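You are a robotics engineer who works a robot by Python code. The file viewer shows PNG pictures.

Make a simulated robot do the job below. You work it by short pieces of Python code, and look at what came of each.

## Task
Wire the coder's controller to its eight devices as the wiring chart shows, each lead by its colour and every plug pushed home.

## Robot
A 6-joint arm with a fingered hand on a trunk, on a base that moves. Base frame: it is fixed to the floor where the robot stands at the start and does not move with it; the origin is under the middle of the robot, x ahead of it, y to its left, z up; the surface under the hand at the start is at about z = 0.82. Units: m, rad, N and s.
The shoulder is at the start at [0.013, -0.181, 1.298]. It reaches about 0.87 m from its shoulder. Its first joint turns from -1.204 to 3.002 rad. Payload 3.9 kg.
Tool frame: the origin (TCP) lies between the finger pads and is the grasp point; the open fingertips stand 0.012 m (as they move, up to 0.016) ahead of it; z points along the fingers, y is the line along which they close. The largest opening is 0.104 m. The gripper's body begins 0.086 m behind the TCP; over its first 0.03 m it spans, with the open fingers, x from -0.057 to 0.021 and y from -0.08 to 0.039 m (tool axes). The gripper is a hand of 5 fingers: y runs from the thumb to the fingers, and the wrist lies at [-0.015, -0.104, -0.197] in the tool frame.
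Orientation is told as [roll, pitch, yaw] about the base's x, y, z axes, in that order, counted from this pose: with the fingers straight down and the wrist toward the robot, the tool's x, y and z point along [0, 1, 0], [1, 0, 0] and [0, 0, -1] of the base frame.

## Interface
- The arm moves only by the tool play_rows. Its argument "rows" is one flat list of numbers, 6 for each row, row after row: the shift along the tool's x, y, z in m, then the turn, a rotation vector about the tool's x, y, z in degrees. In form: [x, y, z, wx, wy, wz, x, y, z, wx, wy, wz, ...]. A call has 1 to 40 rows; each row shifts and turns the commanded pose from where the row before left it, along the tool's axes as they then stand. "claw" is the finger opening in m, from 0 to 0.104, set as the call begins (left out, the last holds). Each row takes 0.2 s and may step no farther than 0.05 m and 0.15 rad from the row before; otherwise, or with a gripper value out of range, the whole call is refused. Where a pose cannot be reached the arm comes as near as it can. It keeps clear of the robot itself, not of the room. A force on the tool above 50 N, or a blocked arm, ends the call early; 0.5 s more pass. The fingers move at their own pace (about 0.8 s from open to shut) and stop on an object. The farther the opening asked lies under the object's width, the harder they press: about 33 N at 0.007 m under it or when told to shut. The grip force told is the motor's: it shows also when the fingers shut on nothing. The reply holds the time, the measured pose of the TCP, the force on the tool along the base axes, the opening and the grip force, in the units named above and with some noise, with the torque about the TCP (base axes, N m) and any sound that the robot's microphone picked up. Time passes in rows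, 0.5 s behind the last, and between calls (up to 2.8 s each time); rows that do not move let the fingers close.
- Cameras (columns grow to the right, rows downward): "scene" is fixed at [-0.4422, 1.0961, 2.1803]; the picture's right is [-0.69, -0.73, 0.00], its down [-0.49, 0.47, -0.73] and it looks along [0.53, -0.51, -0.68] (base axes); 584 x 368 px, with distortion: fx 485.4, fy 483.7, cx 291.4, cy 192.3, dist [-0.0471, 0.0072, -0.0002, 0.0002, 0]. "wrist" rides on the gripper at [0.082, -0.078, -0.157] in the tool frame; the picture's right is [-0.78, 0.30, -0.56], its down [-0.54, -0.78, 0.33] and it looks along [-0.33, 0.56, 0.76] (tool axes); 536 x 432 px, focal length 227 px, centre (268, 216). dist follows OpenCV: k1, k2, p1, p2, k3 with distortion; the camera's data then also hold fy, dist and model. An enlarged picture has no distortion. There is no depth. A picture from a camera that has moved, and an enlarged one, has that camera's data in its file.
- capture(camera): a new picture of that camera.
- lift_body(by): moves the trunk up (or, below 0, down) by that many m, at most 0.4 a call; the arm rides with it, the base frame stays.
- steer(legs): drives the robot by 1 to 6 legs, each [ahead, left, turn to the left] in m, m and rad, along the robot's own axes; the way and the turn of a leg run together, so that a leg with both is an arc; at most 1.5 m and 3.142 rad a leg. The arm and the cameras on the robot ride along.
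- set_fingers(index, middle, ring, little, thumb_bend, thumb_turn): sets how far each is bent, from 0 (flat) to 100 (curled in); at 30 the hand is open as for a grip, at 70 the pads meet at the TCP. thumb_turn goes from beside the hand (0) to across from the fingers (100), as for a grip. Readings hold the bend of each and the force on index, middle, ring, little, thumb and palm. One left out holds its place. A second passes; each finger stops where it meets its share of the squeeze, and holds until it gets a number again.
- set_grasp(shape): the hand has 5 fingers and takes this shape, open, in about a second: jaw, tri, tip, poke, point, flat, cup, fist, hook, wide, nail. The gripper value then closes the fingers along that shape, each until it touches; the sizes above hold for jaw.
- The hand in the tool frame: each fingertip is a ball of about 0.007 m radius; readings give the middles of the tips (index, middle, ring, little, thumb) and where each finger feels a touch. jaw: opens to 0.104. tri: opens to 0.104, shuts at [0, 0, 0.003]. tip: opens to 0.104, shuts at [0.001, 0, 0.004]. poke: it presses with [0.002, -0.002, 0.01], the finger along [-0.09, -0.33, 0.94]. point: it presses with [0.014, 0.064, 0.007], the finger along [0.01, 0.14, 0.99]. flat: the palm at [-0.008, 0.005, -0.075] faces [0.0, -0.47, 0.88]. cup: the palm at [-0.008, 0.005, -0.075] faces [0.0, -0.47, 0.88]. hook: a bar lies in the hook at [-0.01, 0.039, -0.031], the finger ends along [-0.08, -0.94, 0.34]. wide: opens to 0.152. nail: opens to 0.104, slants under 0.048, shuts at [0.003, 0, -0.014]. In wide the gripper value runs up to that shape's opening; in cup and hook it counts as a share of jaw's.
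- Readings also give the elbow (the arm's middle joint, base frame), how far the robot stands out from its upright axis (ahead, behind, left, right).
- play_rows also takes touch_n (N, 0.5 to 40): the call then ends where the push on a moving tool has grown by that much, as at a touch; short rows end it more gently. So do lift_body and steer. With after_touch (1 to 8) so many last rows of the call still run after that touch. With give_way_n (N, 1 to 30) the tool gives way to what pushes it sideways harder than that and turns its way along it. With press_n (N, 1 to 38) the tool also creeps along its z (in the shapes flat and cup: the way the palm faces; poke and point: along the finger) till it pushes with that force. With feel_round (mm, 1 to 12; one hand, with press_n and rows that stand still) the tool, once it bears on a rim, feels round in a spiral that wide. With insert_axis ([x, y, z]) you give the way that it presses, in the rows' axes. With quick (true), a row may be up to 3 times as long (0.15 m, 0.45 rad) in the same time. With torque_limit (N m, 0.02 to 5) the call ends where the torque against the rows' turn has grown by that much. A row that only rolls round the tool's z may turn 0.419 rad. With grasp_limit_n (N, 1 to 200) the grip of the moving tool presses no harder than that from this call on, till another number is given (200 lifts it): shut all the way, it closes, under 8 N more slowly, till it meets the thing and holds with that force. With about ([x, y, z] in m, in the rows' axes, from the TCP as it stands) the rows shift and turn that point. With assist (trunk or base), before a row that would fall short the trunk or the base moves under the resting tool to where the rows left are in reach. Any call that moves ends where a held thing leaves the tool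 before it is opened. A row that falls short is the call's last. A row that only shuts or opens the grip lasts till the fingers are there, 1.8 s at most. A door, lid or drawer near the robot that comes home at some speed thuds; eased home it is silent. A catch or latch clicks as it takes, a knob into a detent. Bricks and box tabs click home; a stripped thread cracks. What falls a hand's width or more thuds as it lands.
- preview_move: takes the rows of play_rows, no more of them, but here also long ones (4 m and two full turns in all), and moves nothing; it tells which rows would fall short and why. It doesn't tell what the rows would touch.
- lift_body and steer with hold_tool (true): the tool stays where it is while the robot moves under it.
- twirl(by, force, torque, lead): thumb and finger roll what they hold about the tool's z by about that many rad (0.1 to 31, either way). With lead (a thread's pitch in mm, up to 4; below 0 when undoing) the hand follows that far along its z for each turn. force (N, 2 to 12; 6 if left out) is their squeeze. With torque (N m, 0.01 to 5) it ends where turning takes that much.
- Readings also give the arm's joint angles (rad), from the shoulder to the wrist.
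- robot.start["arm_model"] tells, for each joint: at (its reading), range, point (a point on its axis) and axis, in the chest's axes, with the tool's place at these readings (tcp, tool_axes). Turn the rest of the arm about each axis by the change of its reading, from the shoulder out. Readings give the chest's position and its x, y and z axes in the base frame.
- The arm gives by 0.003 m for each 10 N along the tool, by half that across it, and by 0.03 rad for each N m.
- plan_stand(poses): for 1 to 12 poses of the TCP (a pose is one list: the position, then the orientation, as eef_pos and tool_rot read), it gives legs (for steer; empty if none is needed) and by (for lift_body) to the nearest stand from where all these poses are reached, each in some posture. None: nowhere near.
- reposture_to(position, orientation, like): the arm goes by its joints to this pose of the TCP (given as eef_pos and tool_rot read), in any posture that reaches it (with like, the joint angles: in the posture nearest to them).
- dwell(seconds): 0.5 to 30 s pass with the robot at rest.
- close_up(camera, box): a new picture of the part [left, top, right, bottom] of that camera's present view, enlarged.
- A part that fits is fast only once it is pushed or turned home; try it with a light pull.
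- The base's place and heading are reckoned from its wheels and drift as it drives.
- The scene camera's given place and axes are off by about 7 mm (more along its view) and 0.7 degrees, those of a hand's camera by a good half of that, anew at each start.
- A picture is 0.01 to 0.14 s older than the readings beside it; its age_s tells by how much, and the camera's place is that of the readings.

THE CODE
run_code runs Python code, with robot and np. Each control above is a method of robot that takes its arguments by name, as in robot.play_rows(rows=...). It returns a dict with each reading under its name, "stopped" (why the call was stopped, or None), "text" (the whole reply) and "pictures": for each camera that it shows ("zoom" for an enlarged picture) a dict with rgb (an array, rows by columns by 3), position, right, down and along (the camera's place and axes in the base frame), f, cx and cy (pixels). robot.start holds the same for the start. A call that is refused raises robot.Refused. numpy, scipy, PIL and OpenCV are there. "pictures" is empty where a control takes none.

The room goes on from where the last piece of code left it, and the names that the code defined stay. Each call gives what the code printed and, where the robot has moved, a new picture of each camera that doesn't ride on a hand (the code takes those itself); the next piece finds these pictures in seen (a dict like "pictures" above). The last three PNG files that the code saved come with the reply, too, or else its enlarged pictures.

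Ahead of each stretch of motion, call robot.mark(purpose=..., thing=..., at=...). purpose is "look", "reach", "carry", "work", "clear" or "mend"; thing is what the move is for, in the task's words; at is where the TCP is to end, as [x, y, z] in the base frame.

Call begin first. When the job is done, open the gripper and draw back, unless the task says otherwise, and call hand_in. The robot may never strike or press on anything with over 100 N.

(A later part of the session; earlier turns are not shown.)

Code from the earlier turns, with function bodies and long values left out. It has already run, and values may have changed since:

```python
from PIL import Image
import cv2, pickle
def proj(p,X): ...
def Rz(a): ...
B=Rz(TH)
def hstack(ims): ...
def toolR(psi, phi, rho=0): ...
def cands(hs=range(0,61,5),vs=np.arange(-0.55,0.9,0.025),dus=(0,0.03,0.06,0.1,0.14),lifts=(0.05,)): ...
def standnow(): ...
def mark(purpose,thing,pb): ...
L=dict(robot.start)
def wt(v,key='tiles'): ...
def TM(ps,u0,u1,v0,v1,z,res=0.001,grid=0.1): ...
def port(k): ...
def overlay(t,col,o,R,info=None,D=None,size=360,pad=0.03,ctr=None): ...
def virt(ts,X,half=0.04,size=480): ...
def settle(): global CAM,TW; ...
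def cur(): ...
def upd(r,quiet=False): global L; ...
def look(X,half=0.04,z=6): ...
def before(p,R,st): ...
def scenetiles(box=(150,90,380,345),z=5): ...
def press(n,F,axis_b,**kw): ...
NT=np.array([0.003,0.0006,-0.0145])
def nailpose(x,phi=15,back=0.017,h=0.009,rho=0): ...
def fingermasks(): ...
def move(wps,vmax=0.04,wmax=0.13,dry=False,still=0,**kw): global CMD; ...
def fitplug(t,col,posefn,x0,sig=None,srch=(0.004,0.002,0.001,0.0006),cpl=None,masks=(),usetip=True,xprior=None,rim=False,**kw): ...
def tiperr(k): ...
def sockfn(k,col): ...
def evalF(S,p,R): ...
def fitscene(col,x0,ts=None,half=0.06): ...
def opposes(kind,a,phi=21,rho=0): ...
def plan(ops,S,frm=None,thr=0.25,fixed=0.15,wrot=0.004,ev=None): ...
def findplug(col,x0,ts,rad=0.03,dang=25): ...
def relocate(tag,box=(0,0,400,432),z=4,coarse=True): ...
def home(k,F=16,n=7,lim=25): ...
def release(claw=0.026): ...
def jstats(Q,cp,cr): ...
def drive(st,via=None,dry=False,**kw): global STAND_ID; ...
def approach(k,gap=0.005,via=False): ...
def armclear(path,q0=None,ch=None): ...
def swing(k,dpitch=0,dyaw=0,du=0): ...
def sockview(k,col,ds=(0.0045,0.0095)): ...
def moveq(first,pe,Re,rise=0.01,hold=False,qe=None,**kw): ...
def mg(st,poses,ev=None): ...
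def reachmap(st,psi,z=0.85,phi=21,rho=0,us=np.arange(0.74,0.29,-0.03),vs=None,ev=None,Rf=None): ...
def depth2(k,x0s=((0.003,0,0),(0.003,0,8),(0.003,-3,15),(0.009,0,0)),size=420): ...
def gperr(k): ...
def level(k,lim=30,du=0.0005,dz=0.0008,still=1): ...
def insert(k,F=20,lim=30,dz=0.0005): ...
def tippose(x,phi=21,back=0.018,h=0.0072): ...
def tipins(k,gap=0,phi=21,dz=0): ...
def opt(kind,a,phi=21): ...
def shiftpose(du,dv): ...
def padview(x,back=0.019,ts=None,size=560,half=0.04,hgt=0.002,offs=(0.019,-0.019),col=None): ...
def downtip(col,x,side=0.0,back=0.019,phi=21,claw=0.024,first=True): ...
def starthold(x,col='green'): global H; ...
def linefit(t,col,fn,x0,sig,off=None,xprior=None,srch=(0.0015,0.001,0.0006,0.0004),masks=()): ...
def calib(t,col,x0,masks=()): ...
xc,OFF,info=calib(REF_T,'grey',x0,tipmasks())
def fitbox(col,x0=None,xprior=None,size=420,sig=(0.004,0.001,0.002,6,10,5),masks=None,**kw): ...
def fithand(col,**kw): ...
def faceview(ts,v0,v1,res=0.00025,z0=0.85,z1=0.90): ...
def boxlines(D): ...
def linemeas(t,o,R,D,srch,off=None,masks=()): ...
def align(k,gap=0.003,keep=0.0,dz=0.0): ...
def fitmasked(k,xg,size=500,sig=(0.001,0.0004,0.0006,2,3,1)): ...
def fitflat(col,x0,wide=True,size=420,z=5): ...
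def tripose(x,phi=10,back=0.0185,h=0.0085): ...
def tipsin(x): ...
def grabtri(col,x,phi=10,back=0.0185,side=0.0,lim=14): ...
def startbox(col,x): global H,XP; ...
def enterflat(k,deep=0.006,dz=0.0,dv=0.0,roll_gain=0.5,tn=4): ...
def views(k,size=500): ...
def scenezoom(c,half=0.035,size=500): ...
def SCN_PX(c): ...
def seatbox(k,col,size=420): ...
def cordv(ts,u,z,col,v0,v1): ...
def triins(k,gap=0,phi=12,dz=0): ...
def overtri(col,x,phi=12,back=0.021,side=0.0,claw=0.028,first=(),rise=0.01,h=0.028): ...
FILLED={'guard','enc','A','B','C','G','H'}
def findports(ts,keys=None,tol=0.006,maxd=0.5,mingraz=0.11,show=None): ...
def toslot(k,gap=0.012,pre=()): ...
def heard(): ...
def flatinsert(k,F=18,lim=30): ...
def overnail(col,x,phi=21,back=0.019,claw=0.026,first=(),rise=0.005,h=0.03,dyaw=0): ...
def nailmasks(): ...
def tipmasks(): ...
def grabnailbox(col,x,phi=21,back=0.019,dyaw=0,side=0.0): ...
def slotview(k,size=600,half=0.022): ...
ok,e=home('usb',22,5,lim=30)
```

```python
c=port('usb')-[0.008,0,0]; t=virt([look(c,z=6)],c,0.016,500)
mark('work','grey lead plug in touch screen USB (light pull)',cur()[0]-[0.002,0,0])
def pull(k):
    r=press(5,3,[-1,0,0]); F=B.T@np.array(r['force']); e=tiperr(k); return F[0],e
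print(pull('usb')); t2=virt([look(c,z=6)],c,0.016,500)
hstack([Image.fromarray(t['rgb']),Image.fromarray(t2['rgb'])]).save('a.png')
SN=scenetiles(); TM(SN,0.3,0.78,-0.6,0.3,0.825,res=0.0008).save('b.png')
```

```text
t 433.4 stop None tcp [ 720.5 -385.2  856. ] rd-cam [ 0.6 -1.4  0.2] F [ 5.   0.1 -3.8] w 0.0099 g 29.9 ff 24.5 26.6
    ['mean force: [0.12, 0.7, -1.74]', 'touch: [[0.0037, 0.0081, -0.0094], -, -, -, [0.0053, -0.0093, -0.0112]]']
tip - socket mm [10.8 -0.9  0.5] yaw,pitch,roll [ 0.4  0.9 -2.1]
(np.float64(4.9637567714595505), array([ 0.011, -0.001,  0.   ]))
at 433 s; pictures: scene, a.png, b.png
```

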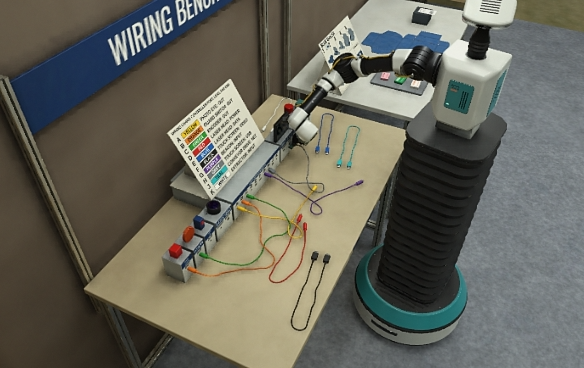

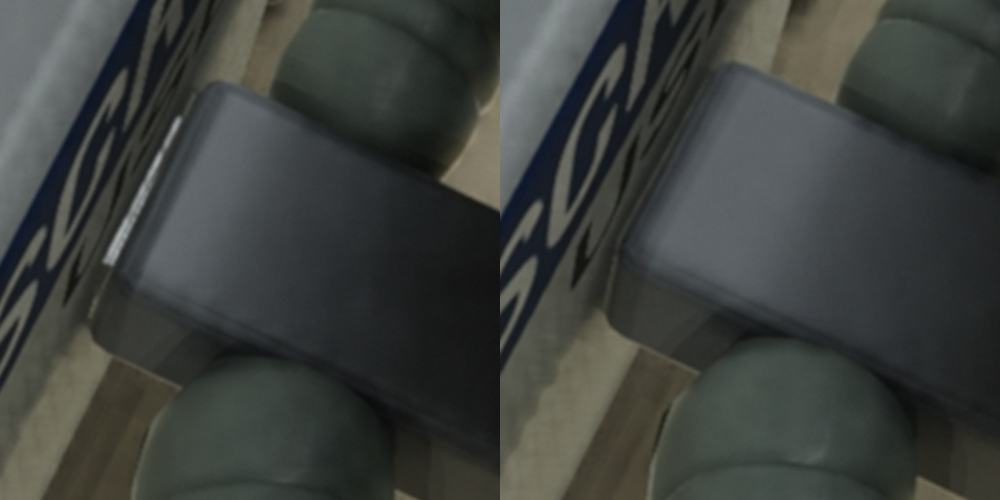

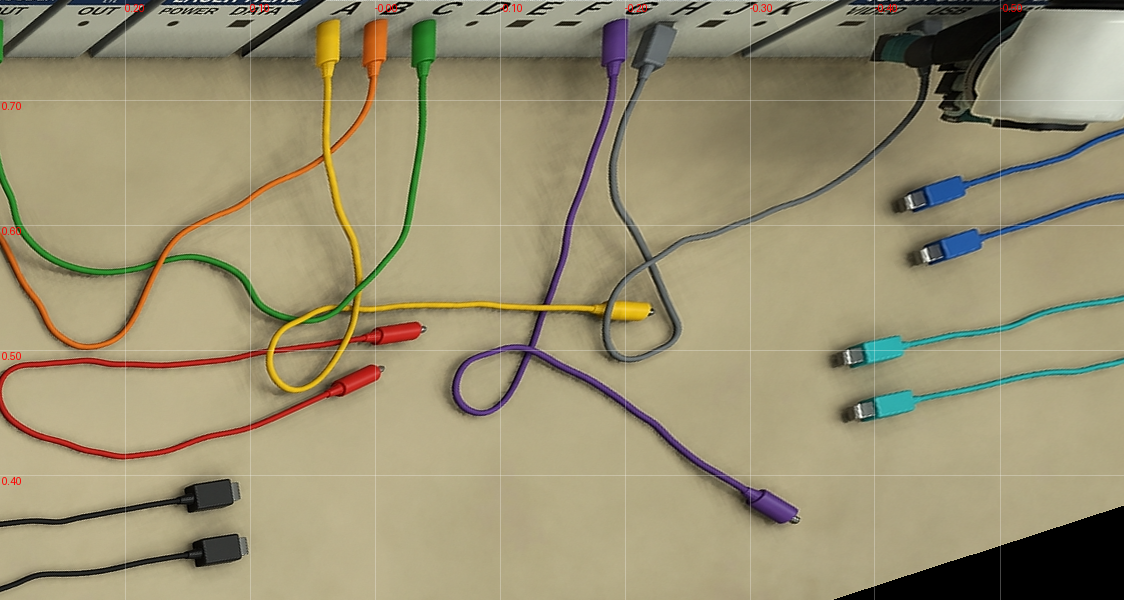

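```python
Y1=findplug('yellow',np.array([0.532,-0.215,-92]),SN,rad=0.015); Y1,_=fitscene('yellow',Y1)
S=cands(hs=range(65,101,5),vs=np.arange(-0.5,-0.1,0.02),dus=(0,0.03,0.06))
ra=nailpose(np.array([0.548,-0.192,-20]),15,0.0,0.01); rb=nailpose(np.array([0.54,-0.265,-25]),15,0.0,0.03)
def evalFp(S,p,R):
    m,Q,W=evalF(S,p,R); det=jstats(Q,np.zeros(3),np.eye(3))[5]; m=m.copy(); m[det<0]=-1; return m,Q,W
sts=plan([[ra,(ra[0]+[0,0,0.04],ra[1]),rb],opposes('pick',Y1)],S,ev=evalFp)
ts=scenetiles(box=(290,165,345,215),z=6); Image.fromarray(virt(ts,np.array([0.535,-0.205,0.83]),0.06,800)['rgb']).save('a.png')
```

```text
coarse yellow score 0.86 [ 531.  -216.5  -87. ]
yellow [ 530.4 -211.2] -90.9 75 0.36
  stand [  0.058  -0.38  100.      0.05 ] margin 0.29
  stand [  0.058  -0.38  100.      0.05 ] margin 0.30
at 433 s; pictures: a.png
```

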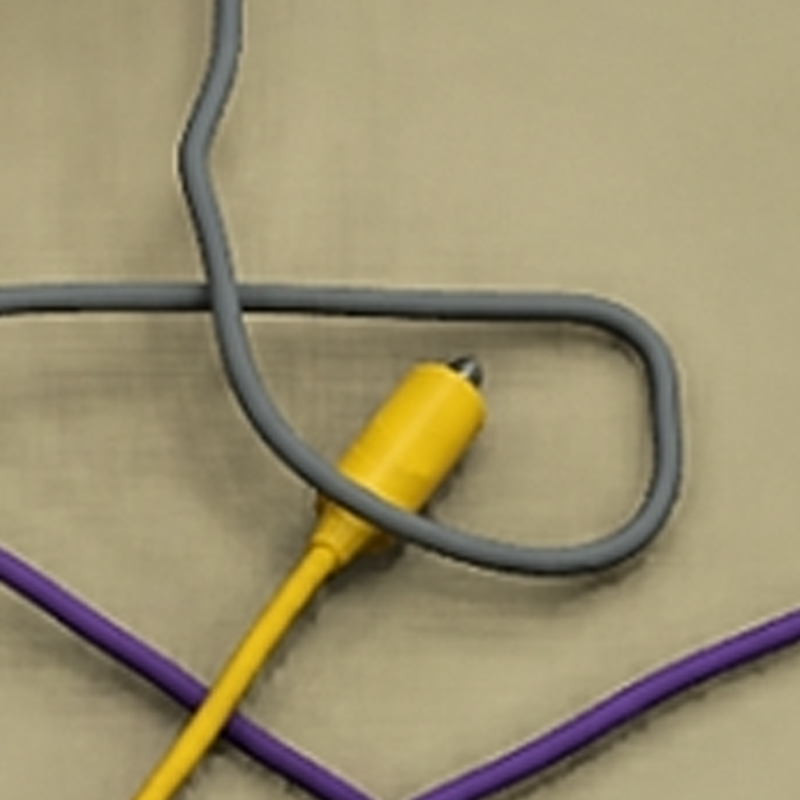

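```python
stY=sts[0]
ph,Rh=nailpose(np.array([0.545,-0.185,-12]),15,0.0,0.07)
pe,Re=before(ph,Rh,stY); print(pe,mg(standnow(),[(pe,Re)],evalFp))
mark('clear','grey lead plug in touch screen USB',pe)
release(0.026)
p,R=cur()
moveq([(p+[-0.012,0,0.028],R,0.015)],pe,Re,rise=0.01)
settle(); v=relocate('afterusb',box=(0,0,400,432),z=4,coarse=False)
FILLED.add('usb')
try: seatbox('usb','grey').save('b.png')
except Exception as e: print(repr(e))
mark('mend','grey lead (lift its curl off the yellow plug)',ra[0])
drive(stY); settle()
```

```text
[ 0.591 -0.414  0.875] 0.3218031855472564
t 435.6 stop None tcp [ 720.6 -384.3  855.8] rd-cam [ 1.  -2.9  1.1] F [0.8 0.1 0.1] w 0.0271 g 0.1 ff 0.1 0.0
    ['mean force: [0.06, -0.01, -0.23]', 'touch: [-, [-0.0078, 0.0067, -0.0239], -, -, -]']
jplan qe [-0.54  1.22  1.45 -1.9   1.68  0.35] min sv 0.045 flips 0 elbow 1.24 col 0.35 max tilt 26
[[0.709, -0.384, 0.884], [0.689, -0.389, 0.888], [0.669, -0.394, 0.889], [0.65, -0.399, 0.889], [0.63, -0.404, 0.888], [0.611, -0.409, 0.884], [0.591, -0.414, 0.875]]
t 437.9 stop None tcp [ 589.7 -413.4  875.3] rd-cam [ 0.8 -2.   0.2] F [ 0.  -0.2  0.7] w 0.0262 g 0.0 ff 0.0 0.1
    miss mm [-1.6  0.1  0.1] deg [-0.1  -0.05 -0.12] margin 0.32
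located; shift mm [-0.3  1. ] yaw -0.14 stand [ 0.065 -0.43  80.112  0.05 ] resid dv,dz {'beacon': (0.2, 0.1), 'extr': (-0.0, 0.2), 'conv': (-0.4, 0.0)}
usb gap mm -1.9 yaw,pitch [-1.7 -1.8] 63 0.2
   drive clearance 0.025 tcp u 0.545..0.589 end [ 0.545 -0.185  0.875]
t 440.0 stop None tcp [ 544.6 -183.2  875.4] rd-cam [ 0.5 -1.8  0.2] F [-0.6  0.6 -0.7] w 0.0262 g 0.0 ff 0.1 0.0
   stand [ 0.056 -0.374 99.936  0.05 ]
at 440 s; pictures: scene, b.png
```

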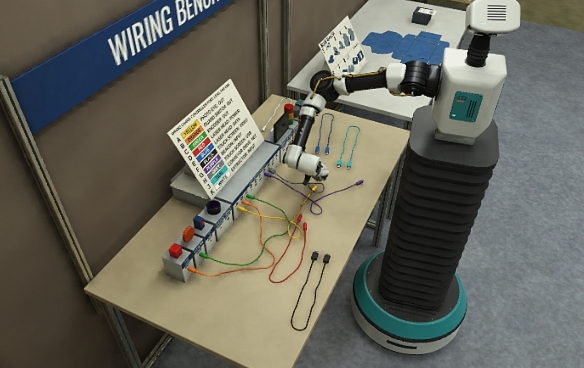

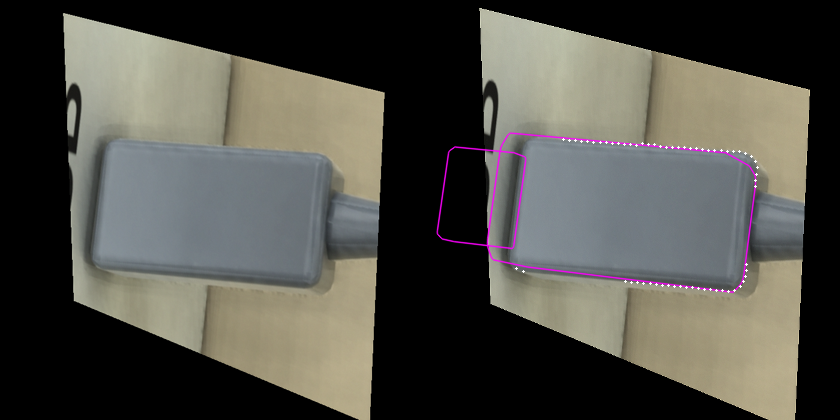

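```python
settle(); v=relocate('curl',box=(0,0,536,432),z=4,coarse=True); SN=scenetiles()
a=TM(wt(v),0.47,0.61,-0.28,-0.13,0.838,res=0.00025,grid=0.02); b=TM(SN,0.47,0.61,-0.28,-0.13,0.838,res=0.00025,grid=0.02)
hstack([a,b]).save('a.png'); print(wt(v)[0]['position'],SN[0]['position'])
hstack([seatbox('H','grey'),Image.fromarray(v['base']['rgb'])]).save('b.png')
```

```text
coarse score 4.9 of 6: yaw 0.0 du -1 dv 0
located; shift mm [0.1 0.2] yaw -0.03 stand [ 0.055 -0.374 99.909  0.05 ] resid dv,dz {'J': (0.2, -0.1), 'K': (0.0, -0.0), 'video': (-0.2, 0.1), 'beacon': (-0.3, 0.1), 'extr': (0.1, 0.3)}
[ 0.596 -0.117  1.056] [-0.021  1.19   2.181]
H gap mm 1.5 yaw,pitch [0. 0.] 1 9
at 440 s; pictures: a.png, b.png
```

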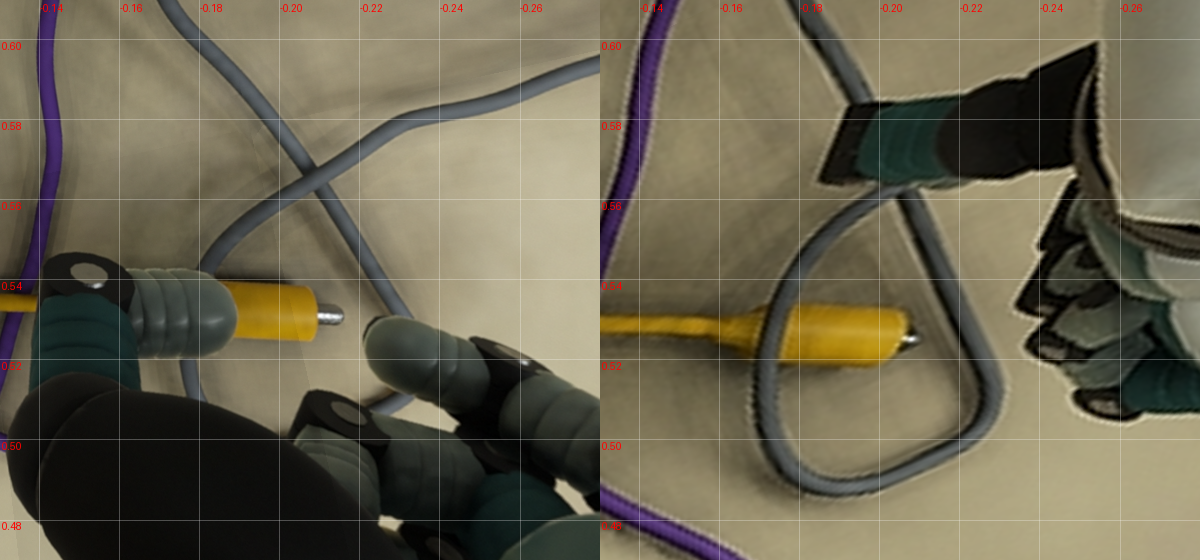

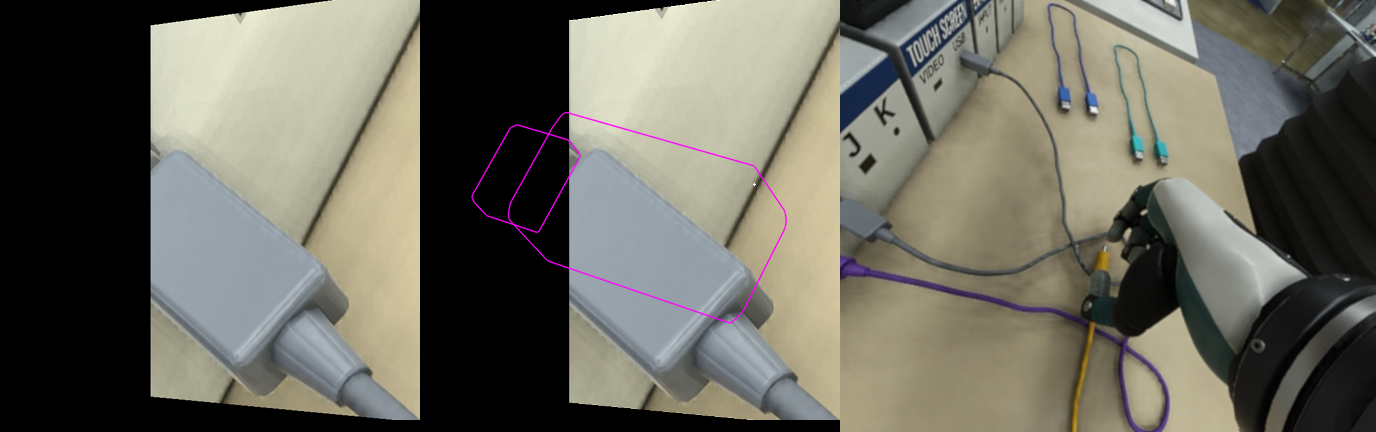

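```python
s0=standnow()
for ro in (0,8,15):
    print(ro,[round(mg(s0,[(np.array([u,-0.175,z])-toolR(ps,21,ro)@NT,toolR(ps,21,ro))],evalFp),2) for u,z,ps in ((0.66,0.905,-10),(0.695,0.87,-15),(0.705,0.87,0))])
Rv=toolR(-10,21,10); pv_=np.array([0.655,-0.172,0.905])-Rv@NT
mark('mend','grey lead plug in socket H (skewed; seat it again)',port('H')-[0.035,0,0.014])
moveq([],pv_,Rv,rise=0.005)
settle(); v=relocate('Hfix',box=(0,0,400,432),z=4,coarse=False)
c=port('H')-[0.022,0,0]; tH=virt([look(c,z=5)],c,0.035,700); tS=scenezoom(c,0.035,700)
hstack([Image.fromarray(tH['rgb']),Image.fromarray(tS['rgb'])]).save('a.png')
```

```text
0 [0.26, 0.34, 0.39]
8 [-1.0, 0.33, 0.29]
15 [-1.0, 0.23, -1.0]
Traceback (most recent call last):
  File "code220", line 6, in <module>
    moveq([],pv_,Rv,rise=0.005)
    ~~~~~^^^^^^^^^^^^^^^^^^^^^^
  File "code121", line 8, in moveq
    else: wp=jplan(pe,Re,qe=qe,rise=rise,hold=hold)
             ~~~~~^^^^^^^^^^^^^^^^^^^^^^^^^^^^^^^^^
  File "code79", line 10, in jplan
    qe=min(sols,key=lambda s_:np.linalg.norm(s_[1]-q0)-2*min(s_[0],0.3))[1]
       ~~~^^^^^^^^^^^^^^^^^^^^^^^^^^^^^^^^^^^^^^^^^^^^^^^^^^^^^^^^^^^^^^
ValueError: min() iterable argument is empty
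at 440 s; pictures: none, as the robot has not moved
```

```python
Rv=toolR(-10,21,0); pv_=np.array([0.655,-0.168,0.903])-Rv@NT
moveq([],pv_,Rv,rise=0.005)
settle(); v=relocate('Hfix',box=(0,0,400,432),z=4,coarse=False)
c=port('H')-[0.022,0,0]; tH=virt([look(c,z=5)],c,0.035,700); tS=scenezoom(c,0.035,700)
hstack([Image.fromarray(tH['rgb']),Image.fromarray(tS['rgb'])]).save('a.png')
```

```text
jplan qe [-0.43  1.25  1.14 -2.04  1.69  0.08] min sv 0.041 flips 0 elbow 1.24 col 0.35 max tilt 21
[[0.544, -0.183, 0.875], [0.563, -0.18, 0.88], [0.582, -0.178, 0.884], [0.601, -0.175, 0.887], [0.62, -0.173, 0.888], [0.639, -0.17, 0.889], [0.657, -0.168, 0.888]]
t 442.2 stop None tcp [ 658.1 -166.6  888.5] rd-cam [ 0.9 -3.   0. ] F [ 0.1 -0.  -0.4] w 0.0262 g 0.1 ff 0.0 0.1
    miss mm [0.6 1.2 0.1] deg [-0.37  0.07 -0.17] margin 0.32
located; shift mm [ 0. -0.] yaw -0.00 stand [ 0.055 -0.374 99.908  0.05 ] resid dv,dz {}
at 442 s; pictures: scene, a.png
```

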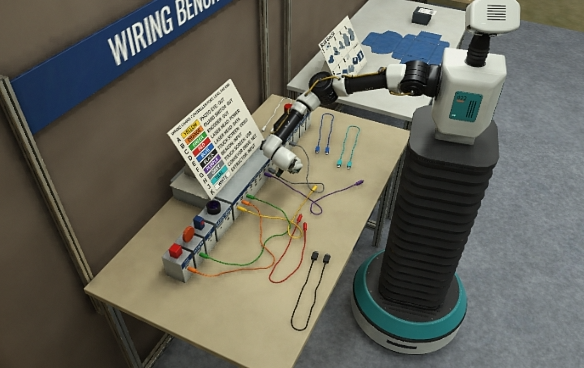

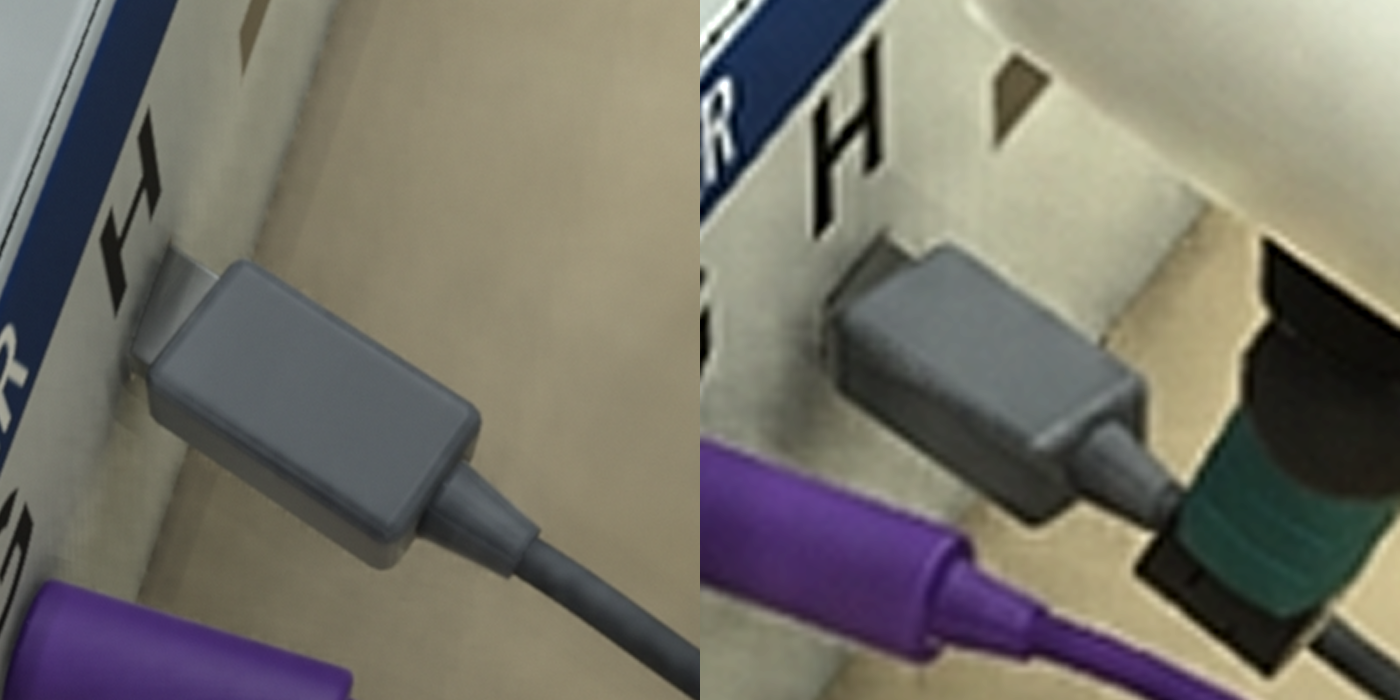

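```python
fn=sockfn('H','grey'); best=None
for ya in (-12,-16,-20):
  for pi_ in (0,6,12):
    for d in (0.003,0.0045,0.006):
        try: x,info=linefit(tH,'grey',fn,[d,ya,pi_,0],(0.005,10,10,3),OFF)
        except Exception: continue
        if best is None or info['good']>best[1]['good']: best=(x,info)
xH,info=best; print(xH,info['n'],info['good'],info['rms']); o,Rp=fn(xH)
for a in (0.0,0.03,0.036,0.042): print(a,(o-a*Rp[:,0]).round(4))
hstack([overlay(tH,'grey',o,Rp,info,size=700,pad=0.035,ctr=c),overlay(tS,'grey',o,Rp,size=700,pad=0.035,ctr=c)]).save('a.png')
```

```text
[  0.001 -20.628  -2.073  -5.183] 84 73 0.12200056369119909
0.0 [ 0.728 -0.18   0.871]
0.03 [ 0.7   -0.169  0.872]
0.036 [ 0.694 -0.167  0.872]
0.042 [ 0.689 -0.165  0.872]
at 442 s; pictures: a.png
```

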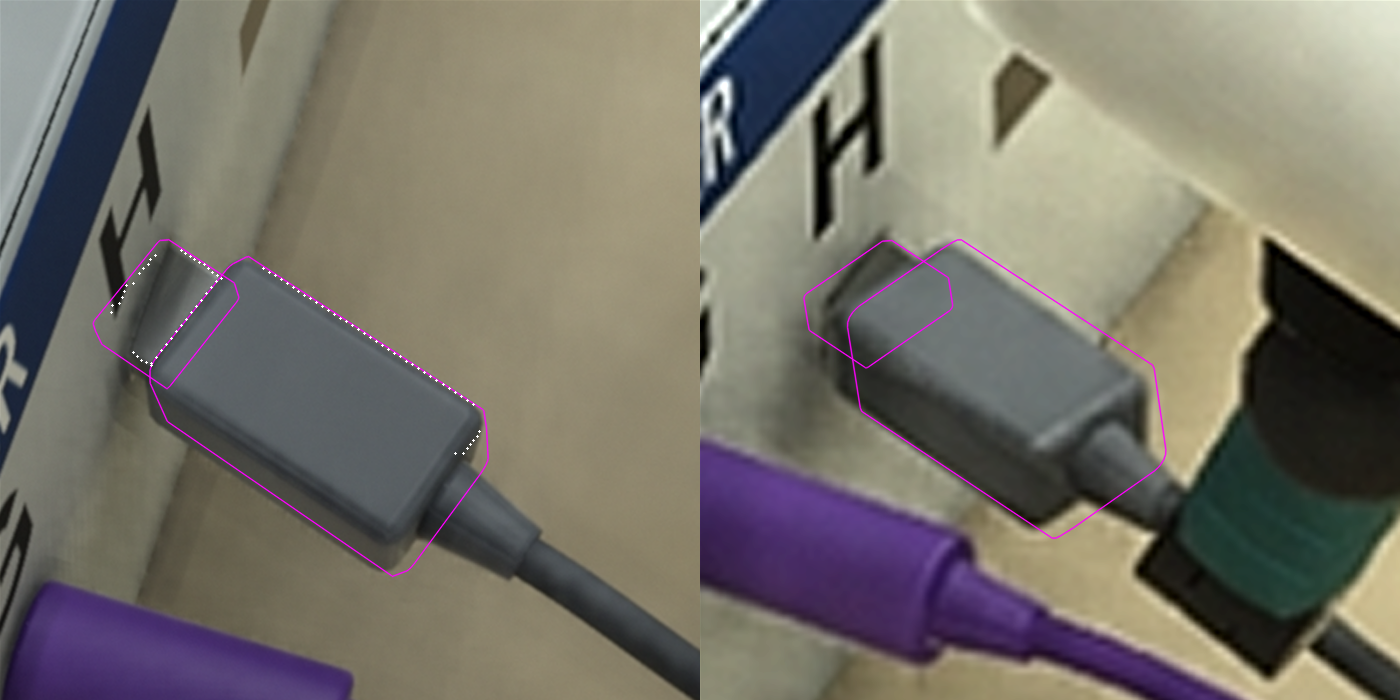

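```python
Rk=toolR(-12,21,6); ck=np.array([0.678,-0.1628,0.865])
print(mg(standnow(),[(ck-Rk@NT,Rk),(ck-Rk@NT+[0,0,0.02],Rk)],evalFp))
move([(ck-Rk@NT+[0,0,0.019],Rk,0.01)],claw=0.012,still=1); settle()
p,R=cur(); print([(p+R@np.array(L['fingertips'][k])).round(4) for k in (0,4)])
def marks(t,pts,col=(255,0,255)):
    im=np.ascontiguousarray(t['rgb']).copy()
    for X in pts:
        q=proj(t,np.array(X)); cv2.drawMarker(im,(int(q[0]),int(q[1])),col,cv2.MARKER_CROSS,14,1)
    return Image.fromarray(im)
c=np.array([0.685,-0.163,0.872]); t=virt([look(c,z=5)],c,0.035,700); t['rgb']=np.clip(t['rgb']*1.3,0,255).astype(np.uint8)
pts=[[0.678,-0.1628,0.869],[0.690,-0.1662,0.871],[0.678,-0.1445,0.868]]
hstack([marks(t,pts),marks(tS,pts)]).save('a.png')
```

```text
0.31725599552204276
t 443.7 stop None tcp [ 680.4 -161.4  869.5] rd-cam [ 1.9 -1.1 -0.4] F [ 0.   0.3 -0.1] w 0.0119 g 0.0 ff 0.0 0.0
    miss mm [-0.3 -0.2 -0.1] deg [0.42 0.   0.31] margin 0.32
[array([ 0.675, -0.175,  0.882]), array([ 0.68 , -0.149,  0.886])]
at 444 s; pictures: scene, a.png
```

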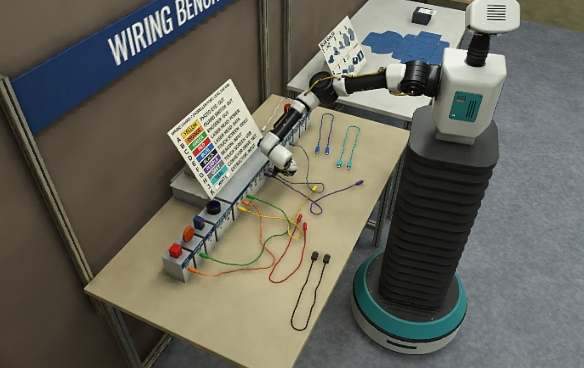

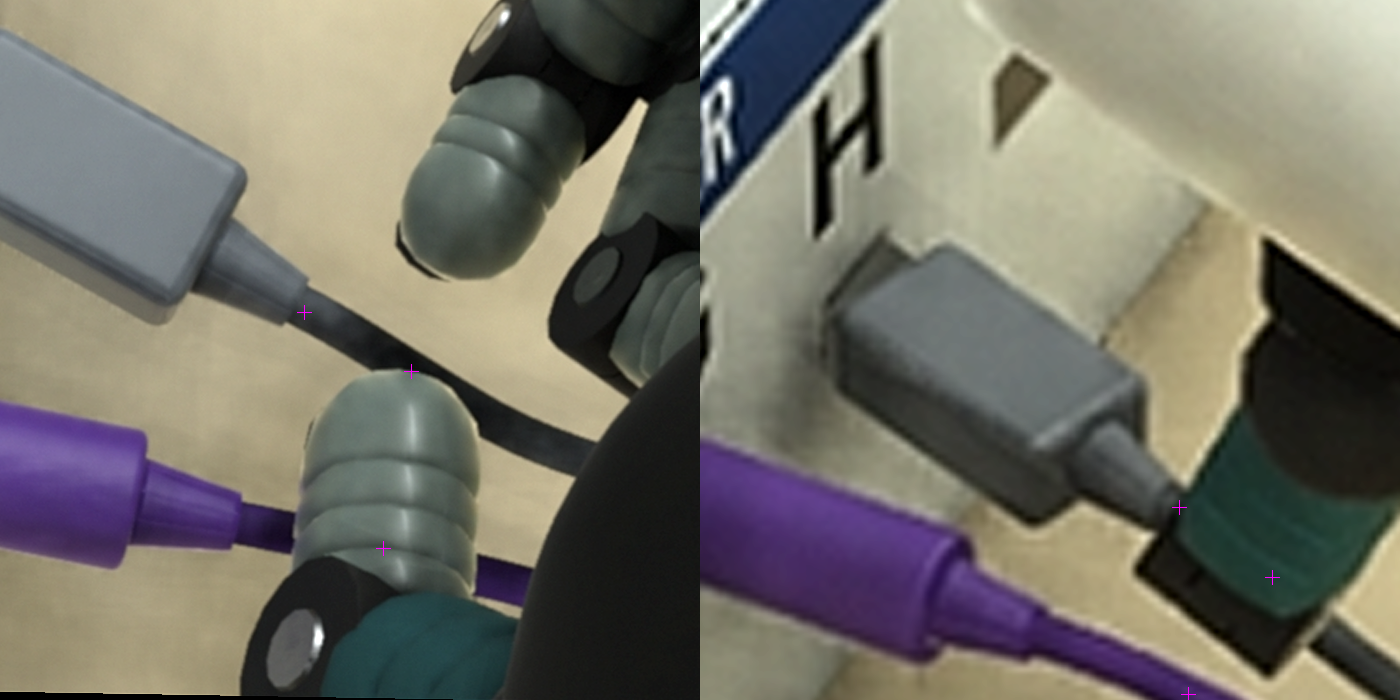

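```python
p,R=cur()
move([(p+[-0.001,-0.001,-0.0195],R,0.005)],touch_n=2.5)
p,R=cur(); print([(p+R@np.array(L['fingertips'][k])).round(4) for k in (0,4)])
t0=virt([look(c,z=5)],c,0.035,600); t0['rgb']=np.clip(t0['rgb']*1.4,0,255).astype(np.uint8)
if not L['stopped']:
    upd(robot.play_rows(rows=[0.]*6,claw=0.0,grasp_limit_n=3))
t=virt([look(c,z=5)],c,0.035,600); t['rgb']=np.clip(t['rgb']*1.4,0,255).astype(np.uint8)
hstack([Image.fromarray(t0['rgb']),Image.fromarray(t['rgb'])]).save('a.png')
```

```text
t 445.5 stop stopped in row 6: the force on the tool changed by as much as was asked; the commanded pose now lies on the row's line, as far along as the tool got tcp [ 680.3 -161.   852.4] rd-cam [ 0.3 -2.6  1.5] F [0.3 1.  2.4] w 0.012 g 0.1 ff 0.0 0.0
    ["stopped in row 6: the force on the tool changed by as much as was asked; the commanded pose now lies on the row's line, as far along as the tool got"]
    miss mm [0.9 1.4 2.4] deg [0.11 0.06 0.05] margin 0.46
[array([ 0.675, -0.175,  0.865]), array([ 0.68 , -0.148,  0.869])]
at 446 s; pictures: scene, a.png
```

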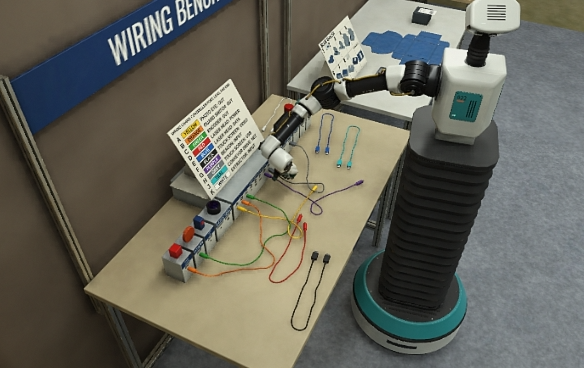

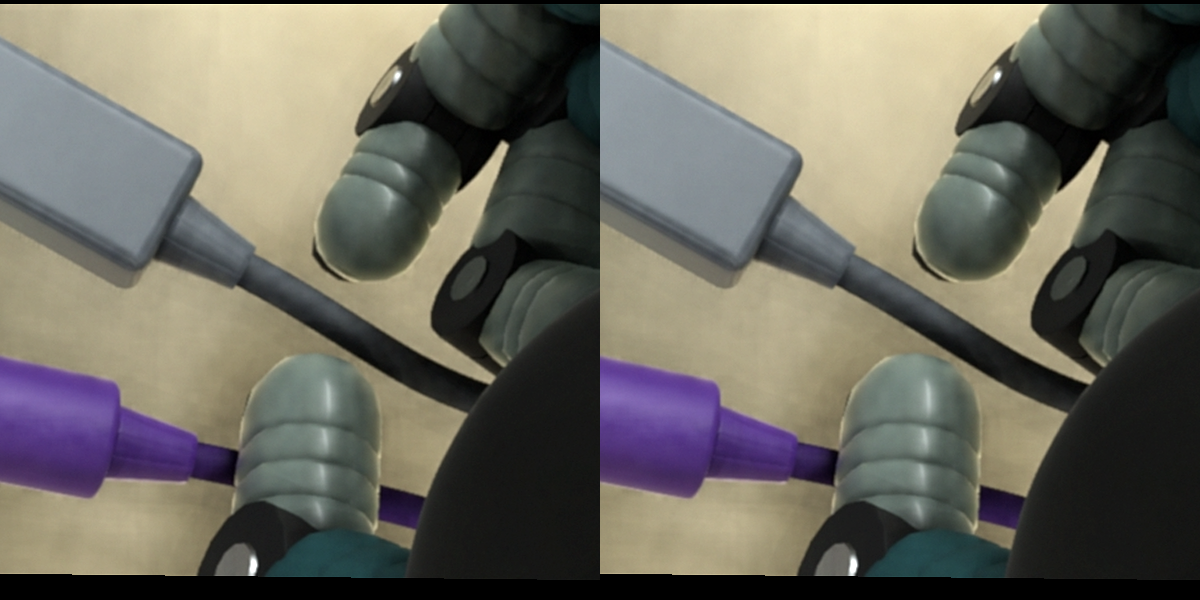

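```python
p,R=cur(); mouth=port('H')
def about(p,R,c,dyaw,du=0,dz=0):
    Rr=Rz(np.radians(dyaw)); return c+Rr@(p-c)+[du,0,dz],Rr@R
a1=about(p,R,mouth,4,0,0.0005)
move([a1],vmax=0.0015,still=2,claw=0.0,grasp_limit_n=3)
t0=virt([look(c,z=5)],c,0.035,600); t0['rgb']=np.clip(t0['rgb']*1.4,0,255).astype(np.uint8); print(L['fingertips'])
Image.fromarray(t0['rgb']).save('a.png')
```

```text
t 447.2 stop None tcp [ 679.4 -166.8  851.5] rd-cam [ 0.3 -1.2 -0.3] F [-2.1  1.1 -0.1] w 0.0001 g 2.9 ff 0.0 0.1
    ['mean force: [-2.22, -0.32, 0.04]']
    miss mm [ 0.4 -1.9 -1.4] deg [-0.23  0.1  -0.33] margin 0.46
[[0.0042, 0.0055, -0.0135], [-0.0079, -0.0026, -0.0531], [-0.0253, -0.0061, -0.0602], [-0.036, -0.0068, -0.0666], [0.002, -0.0104, -0.0153]]
at 447 s; pictures: scene, a.png
```

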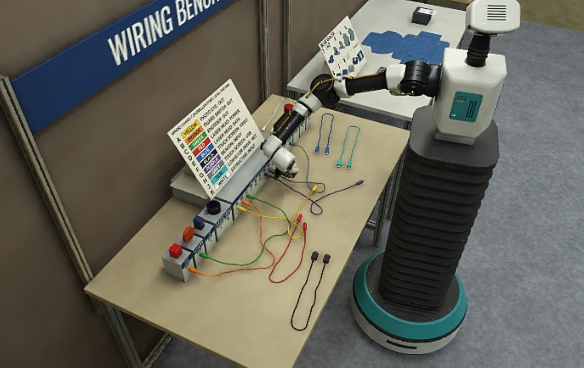

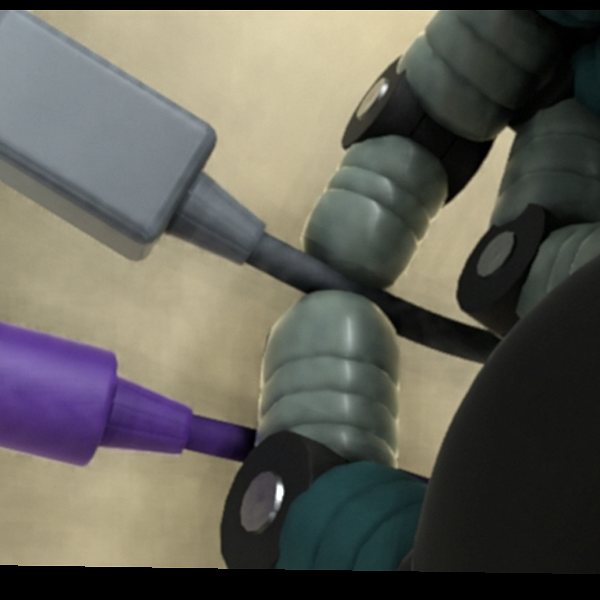

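```python
p,R=cur(); m=p+R@NT; wp=[]
for a in (5,10,15.5):
    Rr=Rz(np.radians(a)); R2=Rz(np.radians(a*0.5))@R; wp.append((mouth+Rr@(m-mouth)+[0.0004*a/5,0,0.001]-R2@NT,R2))
move(wp,vmax=0.003,touch_n=6)
c=np.array([0.705,-0.18,0.872]); t0=virt([look(c,z=4)],c,0.04,600); t0['rgb']=np.clip(t0['rgb']*1.4,0,255).astype(np.uint8)
hstack([overlay(t0,'grey',*sockfn('H','grey')([0.0045,0,0]),size=600,pad=0.04,ctr=c),overlay(scenezoom(c,0.04,600),'grey',*sockfn('H','grey')([0.0045,0,0]),size=600,pad=0.04,ctr=c)]).save('a.png')
p,R=cur(); print([(p+R@np.array(L['fingertips'][k])).round(4) for k in (0,4)])
```

```text
t 449.1 stop None tcp [ 675.4 -180.8  852.7] rd-cam [ 1.1 -2.   0.9] F [-4.1  0.4 -1. ] w 0.0001 g 3.3 ff 0.0 0.0
    miss mm [-3.3  1.7  0.3] deg [ 0.17 -0.18  0.07] margin 0.50
[array([ 0.674, -0.188,  0.866]), array([ 0.672, -0.172,  0.869])]
at 449 s; pictures: scene, a.png
```

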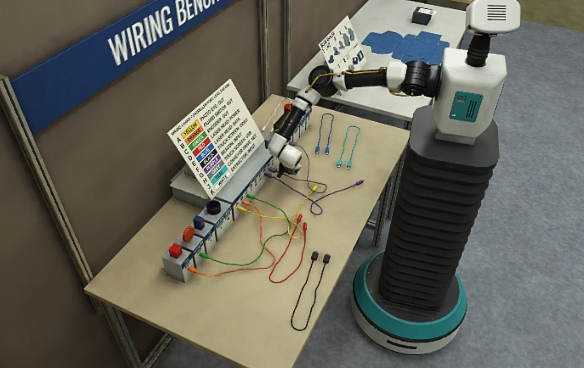

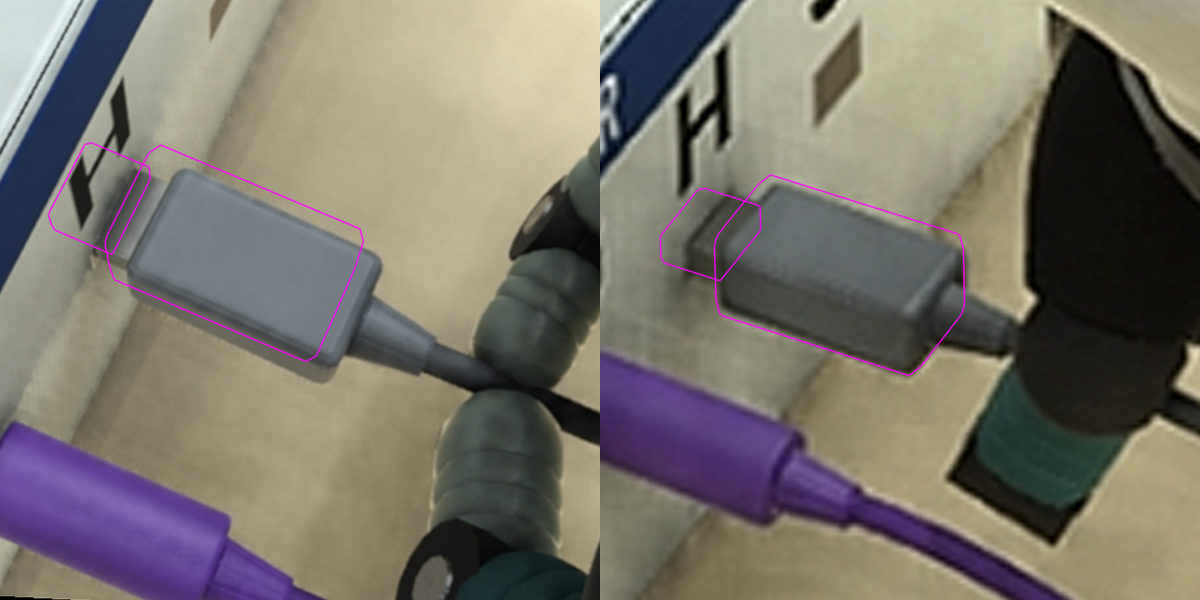

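```python
FILLED.add('H'); v=relocate('Hfix2',box=(0,0,400,432),z=5,coarse=True)
c=np.array([0.712,-0.183,0.872]); t0=virt([look(c,z=5)],c,0.035,700); fn=sockfn('H','grey'); best=None
for d in (0.003,0.0045):
    x,info=fitplug(t0,'grey',fn,np.array([d,0,0]),sig=(0.01,5,4),usetip=False,masks=fingermasks(),srch=(0.002,0.001,0.0006)); print(x,info['n'],info['rms'])
o,Rp=fn(x); rear=o-0.03*Rp[:,0]; print('rear',rear)
Rk=toolR(0,21,9); tgt=rear-0.0085*Rp[:,0]+[0,0,-0.0003]
p,R=cur(); print(p+R@NT,tgt,mg(standnow(),[(tgt-Rk@NT,Rk),(tgt-Rk@NT+[0.014,0,0],Rk)],evalFp))
overlay(t0,'grey',o,Rp,info,size=700,pad=0.035,ctr=c).save('a.png')
```

```text
coarse score 4.7 of 5: yaw 0.0 du 3 dv -2
located; shift mm [-0.1  0.6] yaw -0.03 stand [ 0.058 -0.375 99.882  0.05 ] resid dv,dz {'E': (-0.2, 0.2), 'F': (-0.1, -0.0), 'J': (-0.1, -0.3), 'video': (0.0, -0.5), 'K': (-0.0, -0.3)}
[0.004 1.967 9.016] 69 0.14950001642194383
[0.004 1.749 8.519] 68 0.15283598213208344
rear [ 0.701 -0.184  0.865]
[ 0.676 -0.184  0.867] [ 0.692 -0.184  0.864] 0.27231603829937945
at 449 s; pictures: a.png
```

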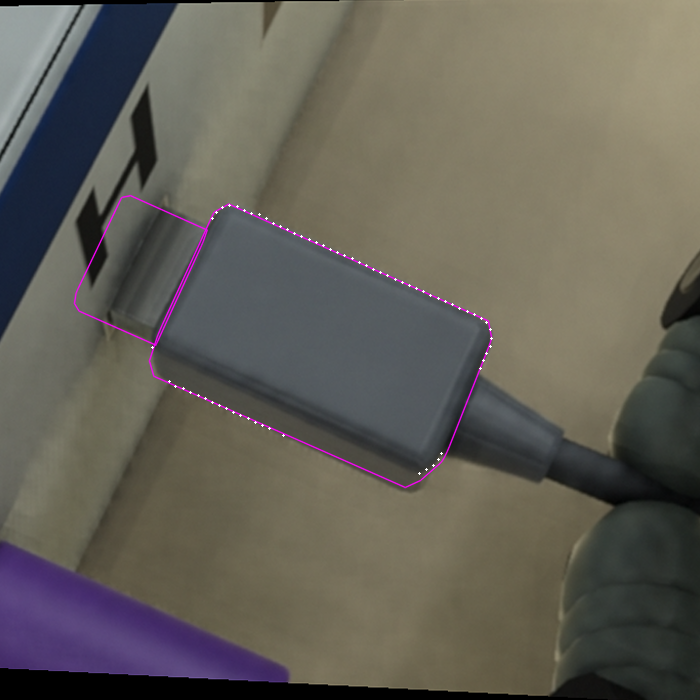

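```python
tgt=np.array([0.6915,-0.1825,0.8688])
upd(robot.play_rows(rows=[0.]*6,claw=0.011))
t0=virt([look(c,z=4)],c,0.04,500)
move([(tgt-Rk@NT,Rk)],vmax=0.005,wmax=0.05,touch_n=3)
t1=virt([look(c,z=4)],c,0.04,500); p,R=cur(); print([(p+R@np.array(L['fingertips'][k])).round(4) for k in (0,4)])
hstack([Image.fromarray(t0['rgb']),Image.fromarray(t1['rgb']),overlay(scenezoom(c,0.04,500),'grey',*sockfn('H','grey')([0.0045,0,0]),size=500,pad=0.04,ctr=c)]).save('a.png')
```

```text
t 450.2 stop None tcp [ 680.7 -182.1  853. ] rd-cam [ 1.5 -2.5  1.1] F [0.5 0.3 0.2] w 0.0113 g 0.1 ff 0.0 0.0
    ['mean force: [-1.38, -0.59, -0.17]']
t 451.6 stop None tcp [ 693.5 -179.9  855.7] rd-cam [ 2.1 -3.9  0.1] F [ 0.1 -0.4  0. ] w 0.0114 g 0.1 ff 0.0 0.1
    miss mm [-0.4 -0.2  1.2] deg [-0.42 -0.3  -0.02] margin 0.46
[array([ 0.692, -0.195,  0.867]), array([ 0.69 , -0.168,  0.873])]
at 452 s; pictures: scene, a.png
```

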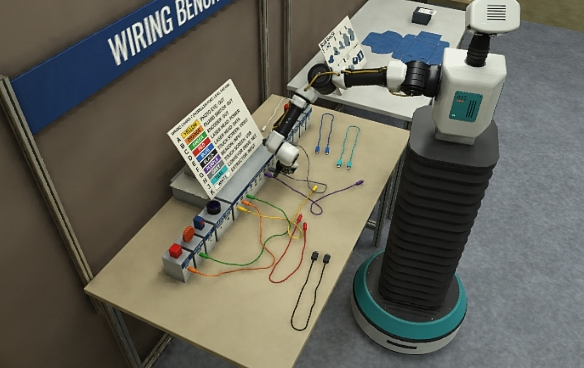

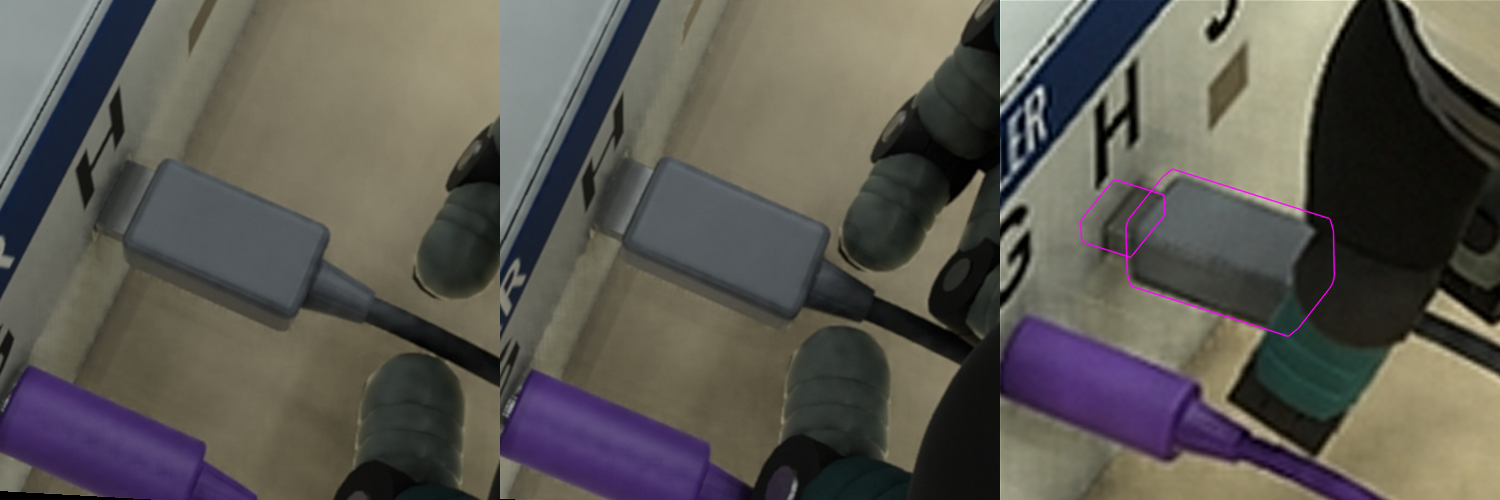

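```python
mark('work','grey lead plug into controller socket H',cur()[0]+[0.007,0,0])
upd(robot.play_rows(rows=[0.]*6,claw=0.0,grasp_limit_n=14))
t0=virt([look(c,z=4)],c,0.04,500)
press(7,20,[1,0,0]); print(heard())
t1=virt([look(c,z=4)],c,0.04,500)
hstack([Image.fromarray(t0['rgb']),Image.fromarray(t1['rgb']),overlay(scenezoom(c,0.04,500),'grey',*sockfn('H','grey')([0.009,0,0]),size=500,pad=0.04,ctr=c)]).save('a.png')
```

```text
t 452.9 stop None tcp [ 693.2 -180.   855.8] rd-cam [ 2.1 -3.9  0.1] F [-1.7 -0.9 -0.7] w 0.0023 g 14.0 ff 10.7 9.3
    ['mean force: [-0.14, -0.48, 0.01]', 'touch: [[0.0046, 0.0024, -0.0138], -, -, -, [0.003, -0.0041, -0.0148]]']
t 454.5 stop None tcp [ 700.6 -179.5  854.9] rd-cam [-0.2 -3.3 -0.6] F [-17.   -2.5   0.1] w 0.0024 g 14.2 ff 23.4 10.7
    ['mean force: [-9.68, -5.91, 0.08]', 'touch: [[0.0073, 0.0037, -0.0107], -, -, -, [0.0023, -0.003, -0.0146]]']
False
at 455 s; pictures: scene, a.png
```

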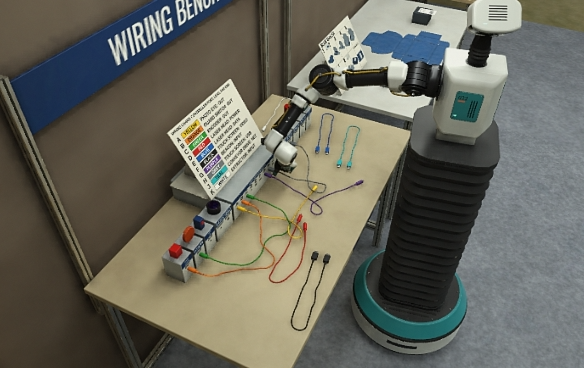

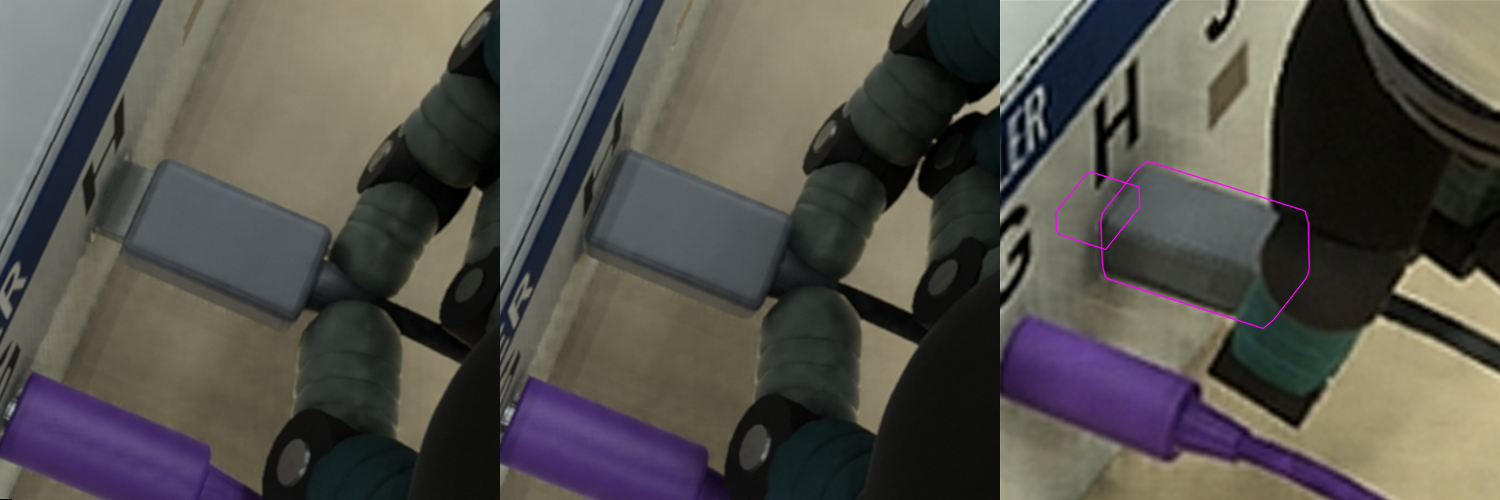

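```python
r=press(6,4,[-1,0,0]); print(heard())
c2=np.array([0.722,-0.165,0.871]); t1=virt([look(c2,z=5)],c2,0.035,800); t1['rgb']=np.clip(t1['rgb']*1.4,0,255).astype(np.uint8)
hstack([Image.fromarray(t1['rgb']),Image.fromarray(scenezoom(c2,0.035,800)['rgb'])]).save('a.png')
```

```text
t 456.0 stop None tcp [ 697.6 -180.5  855.3] rd-cam [ 0.8 -1.6 -0.6] F [ 4.8 -0.6 -0.9] w 0.001 g 14.1 ff 10.1 8.9
    ['mean force: [1.04, -0.8, 0.06]', 'touch: [[0.0057, 0.002, -0.0142], -, -, -, [0.0047, -0.0048, -0.0136]]']
False
at 456 s; pictures: scene, a.png
```

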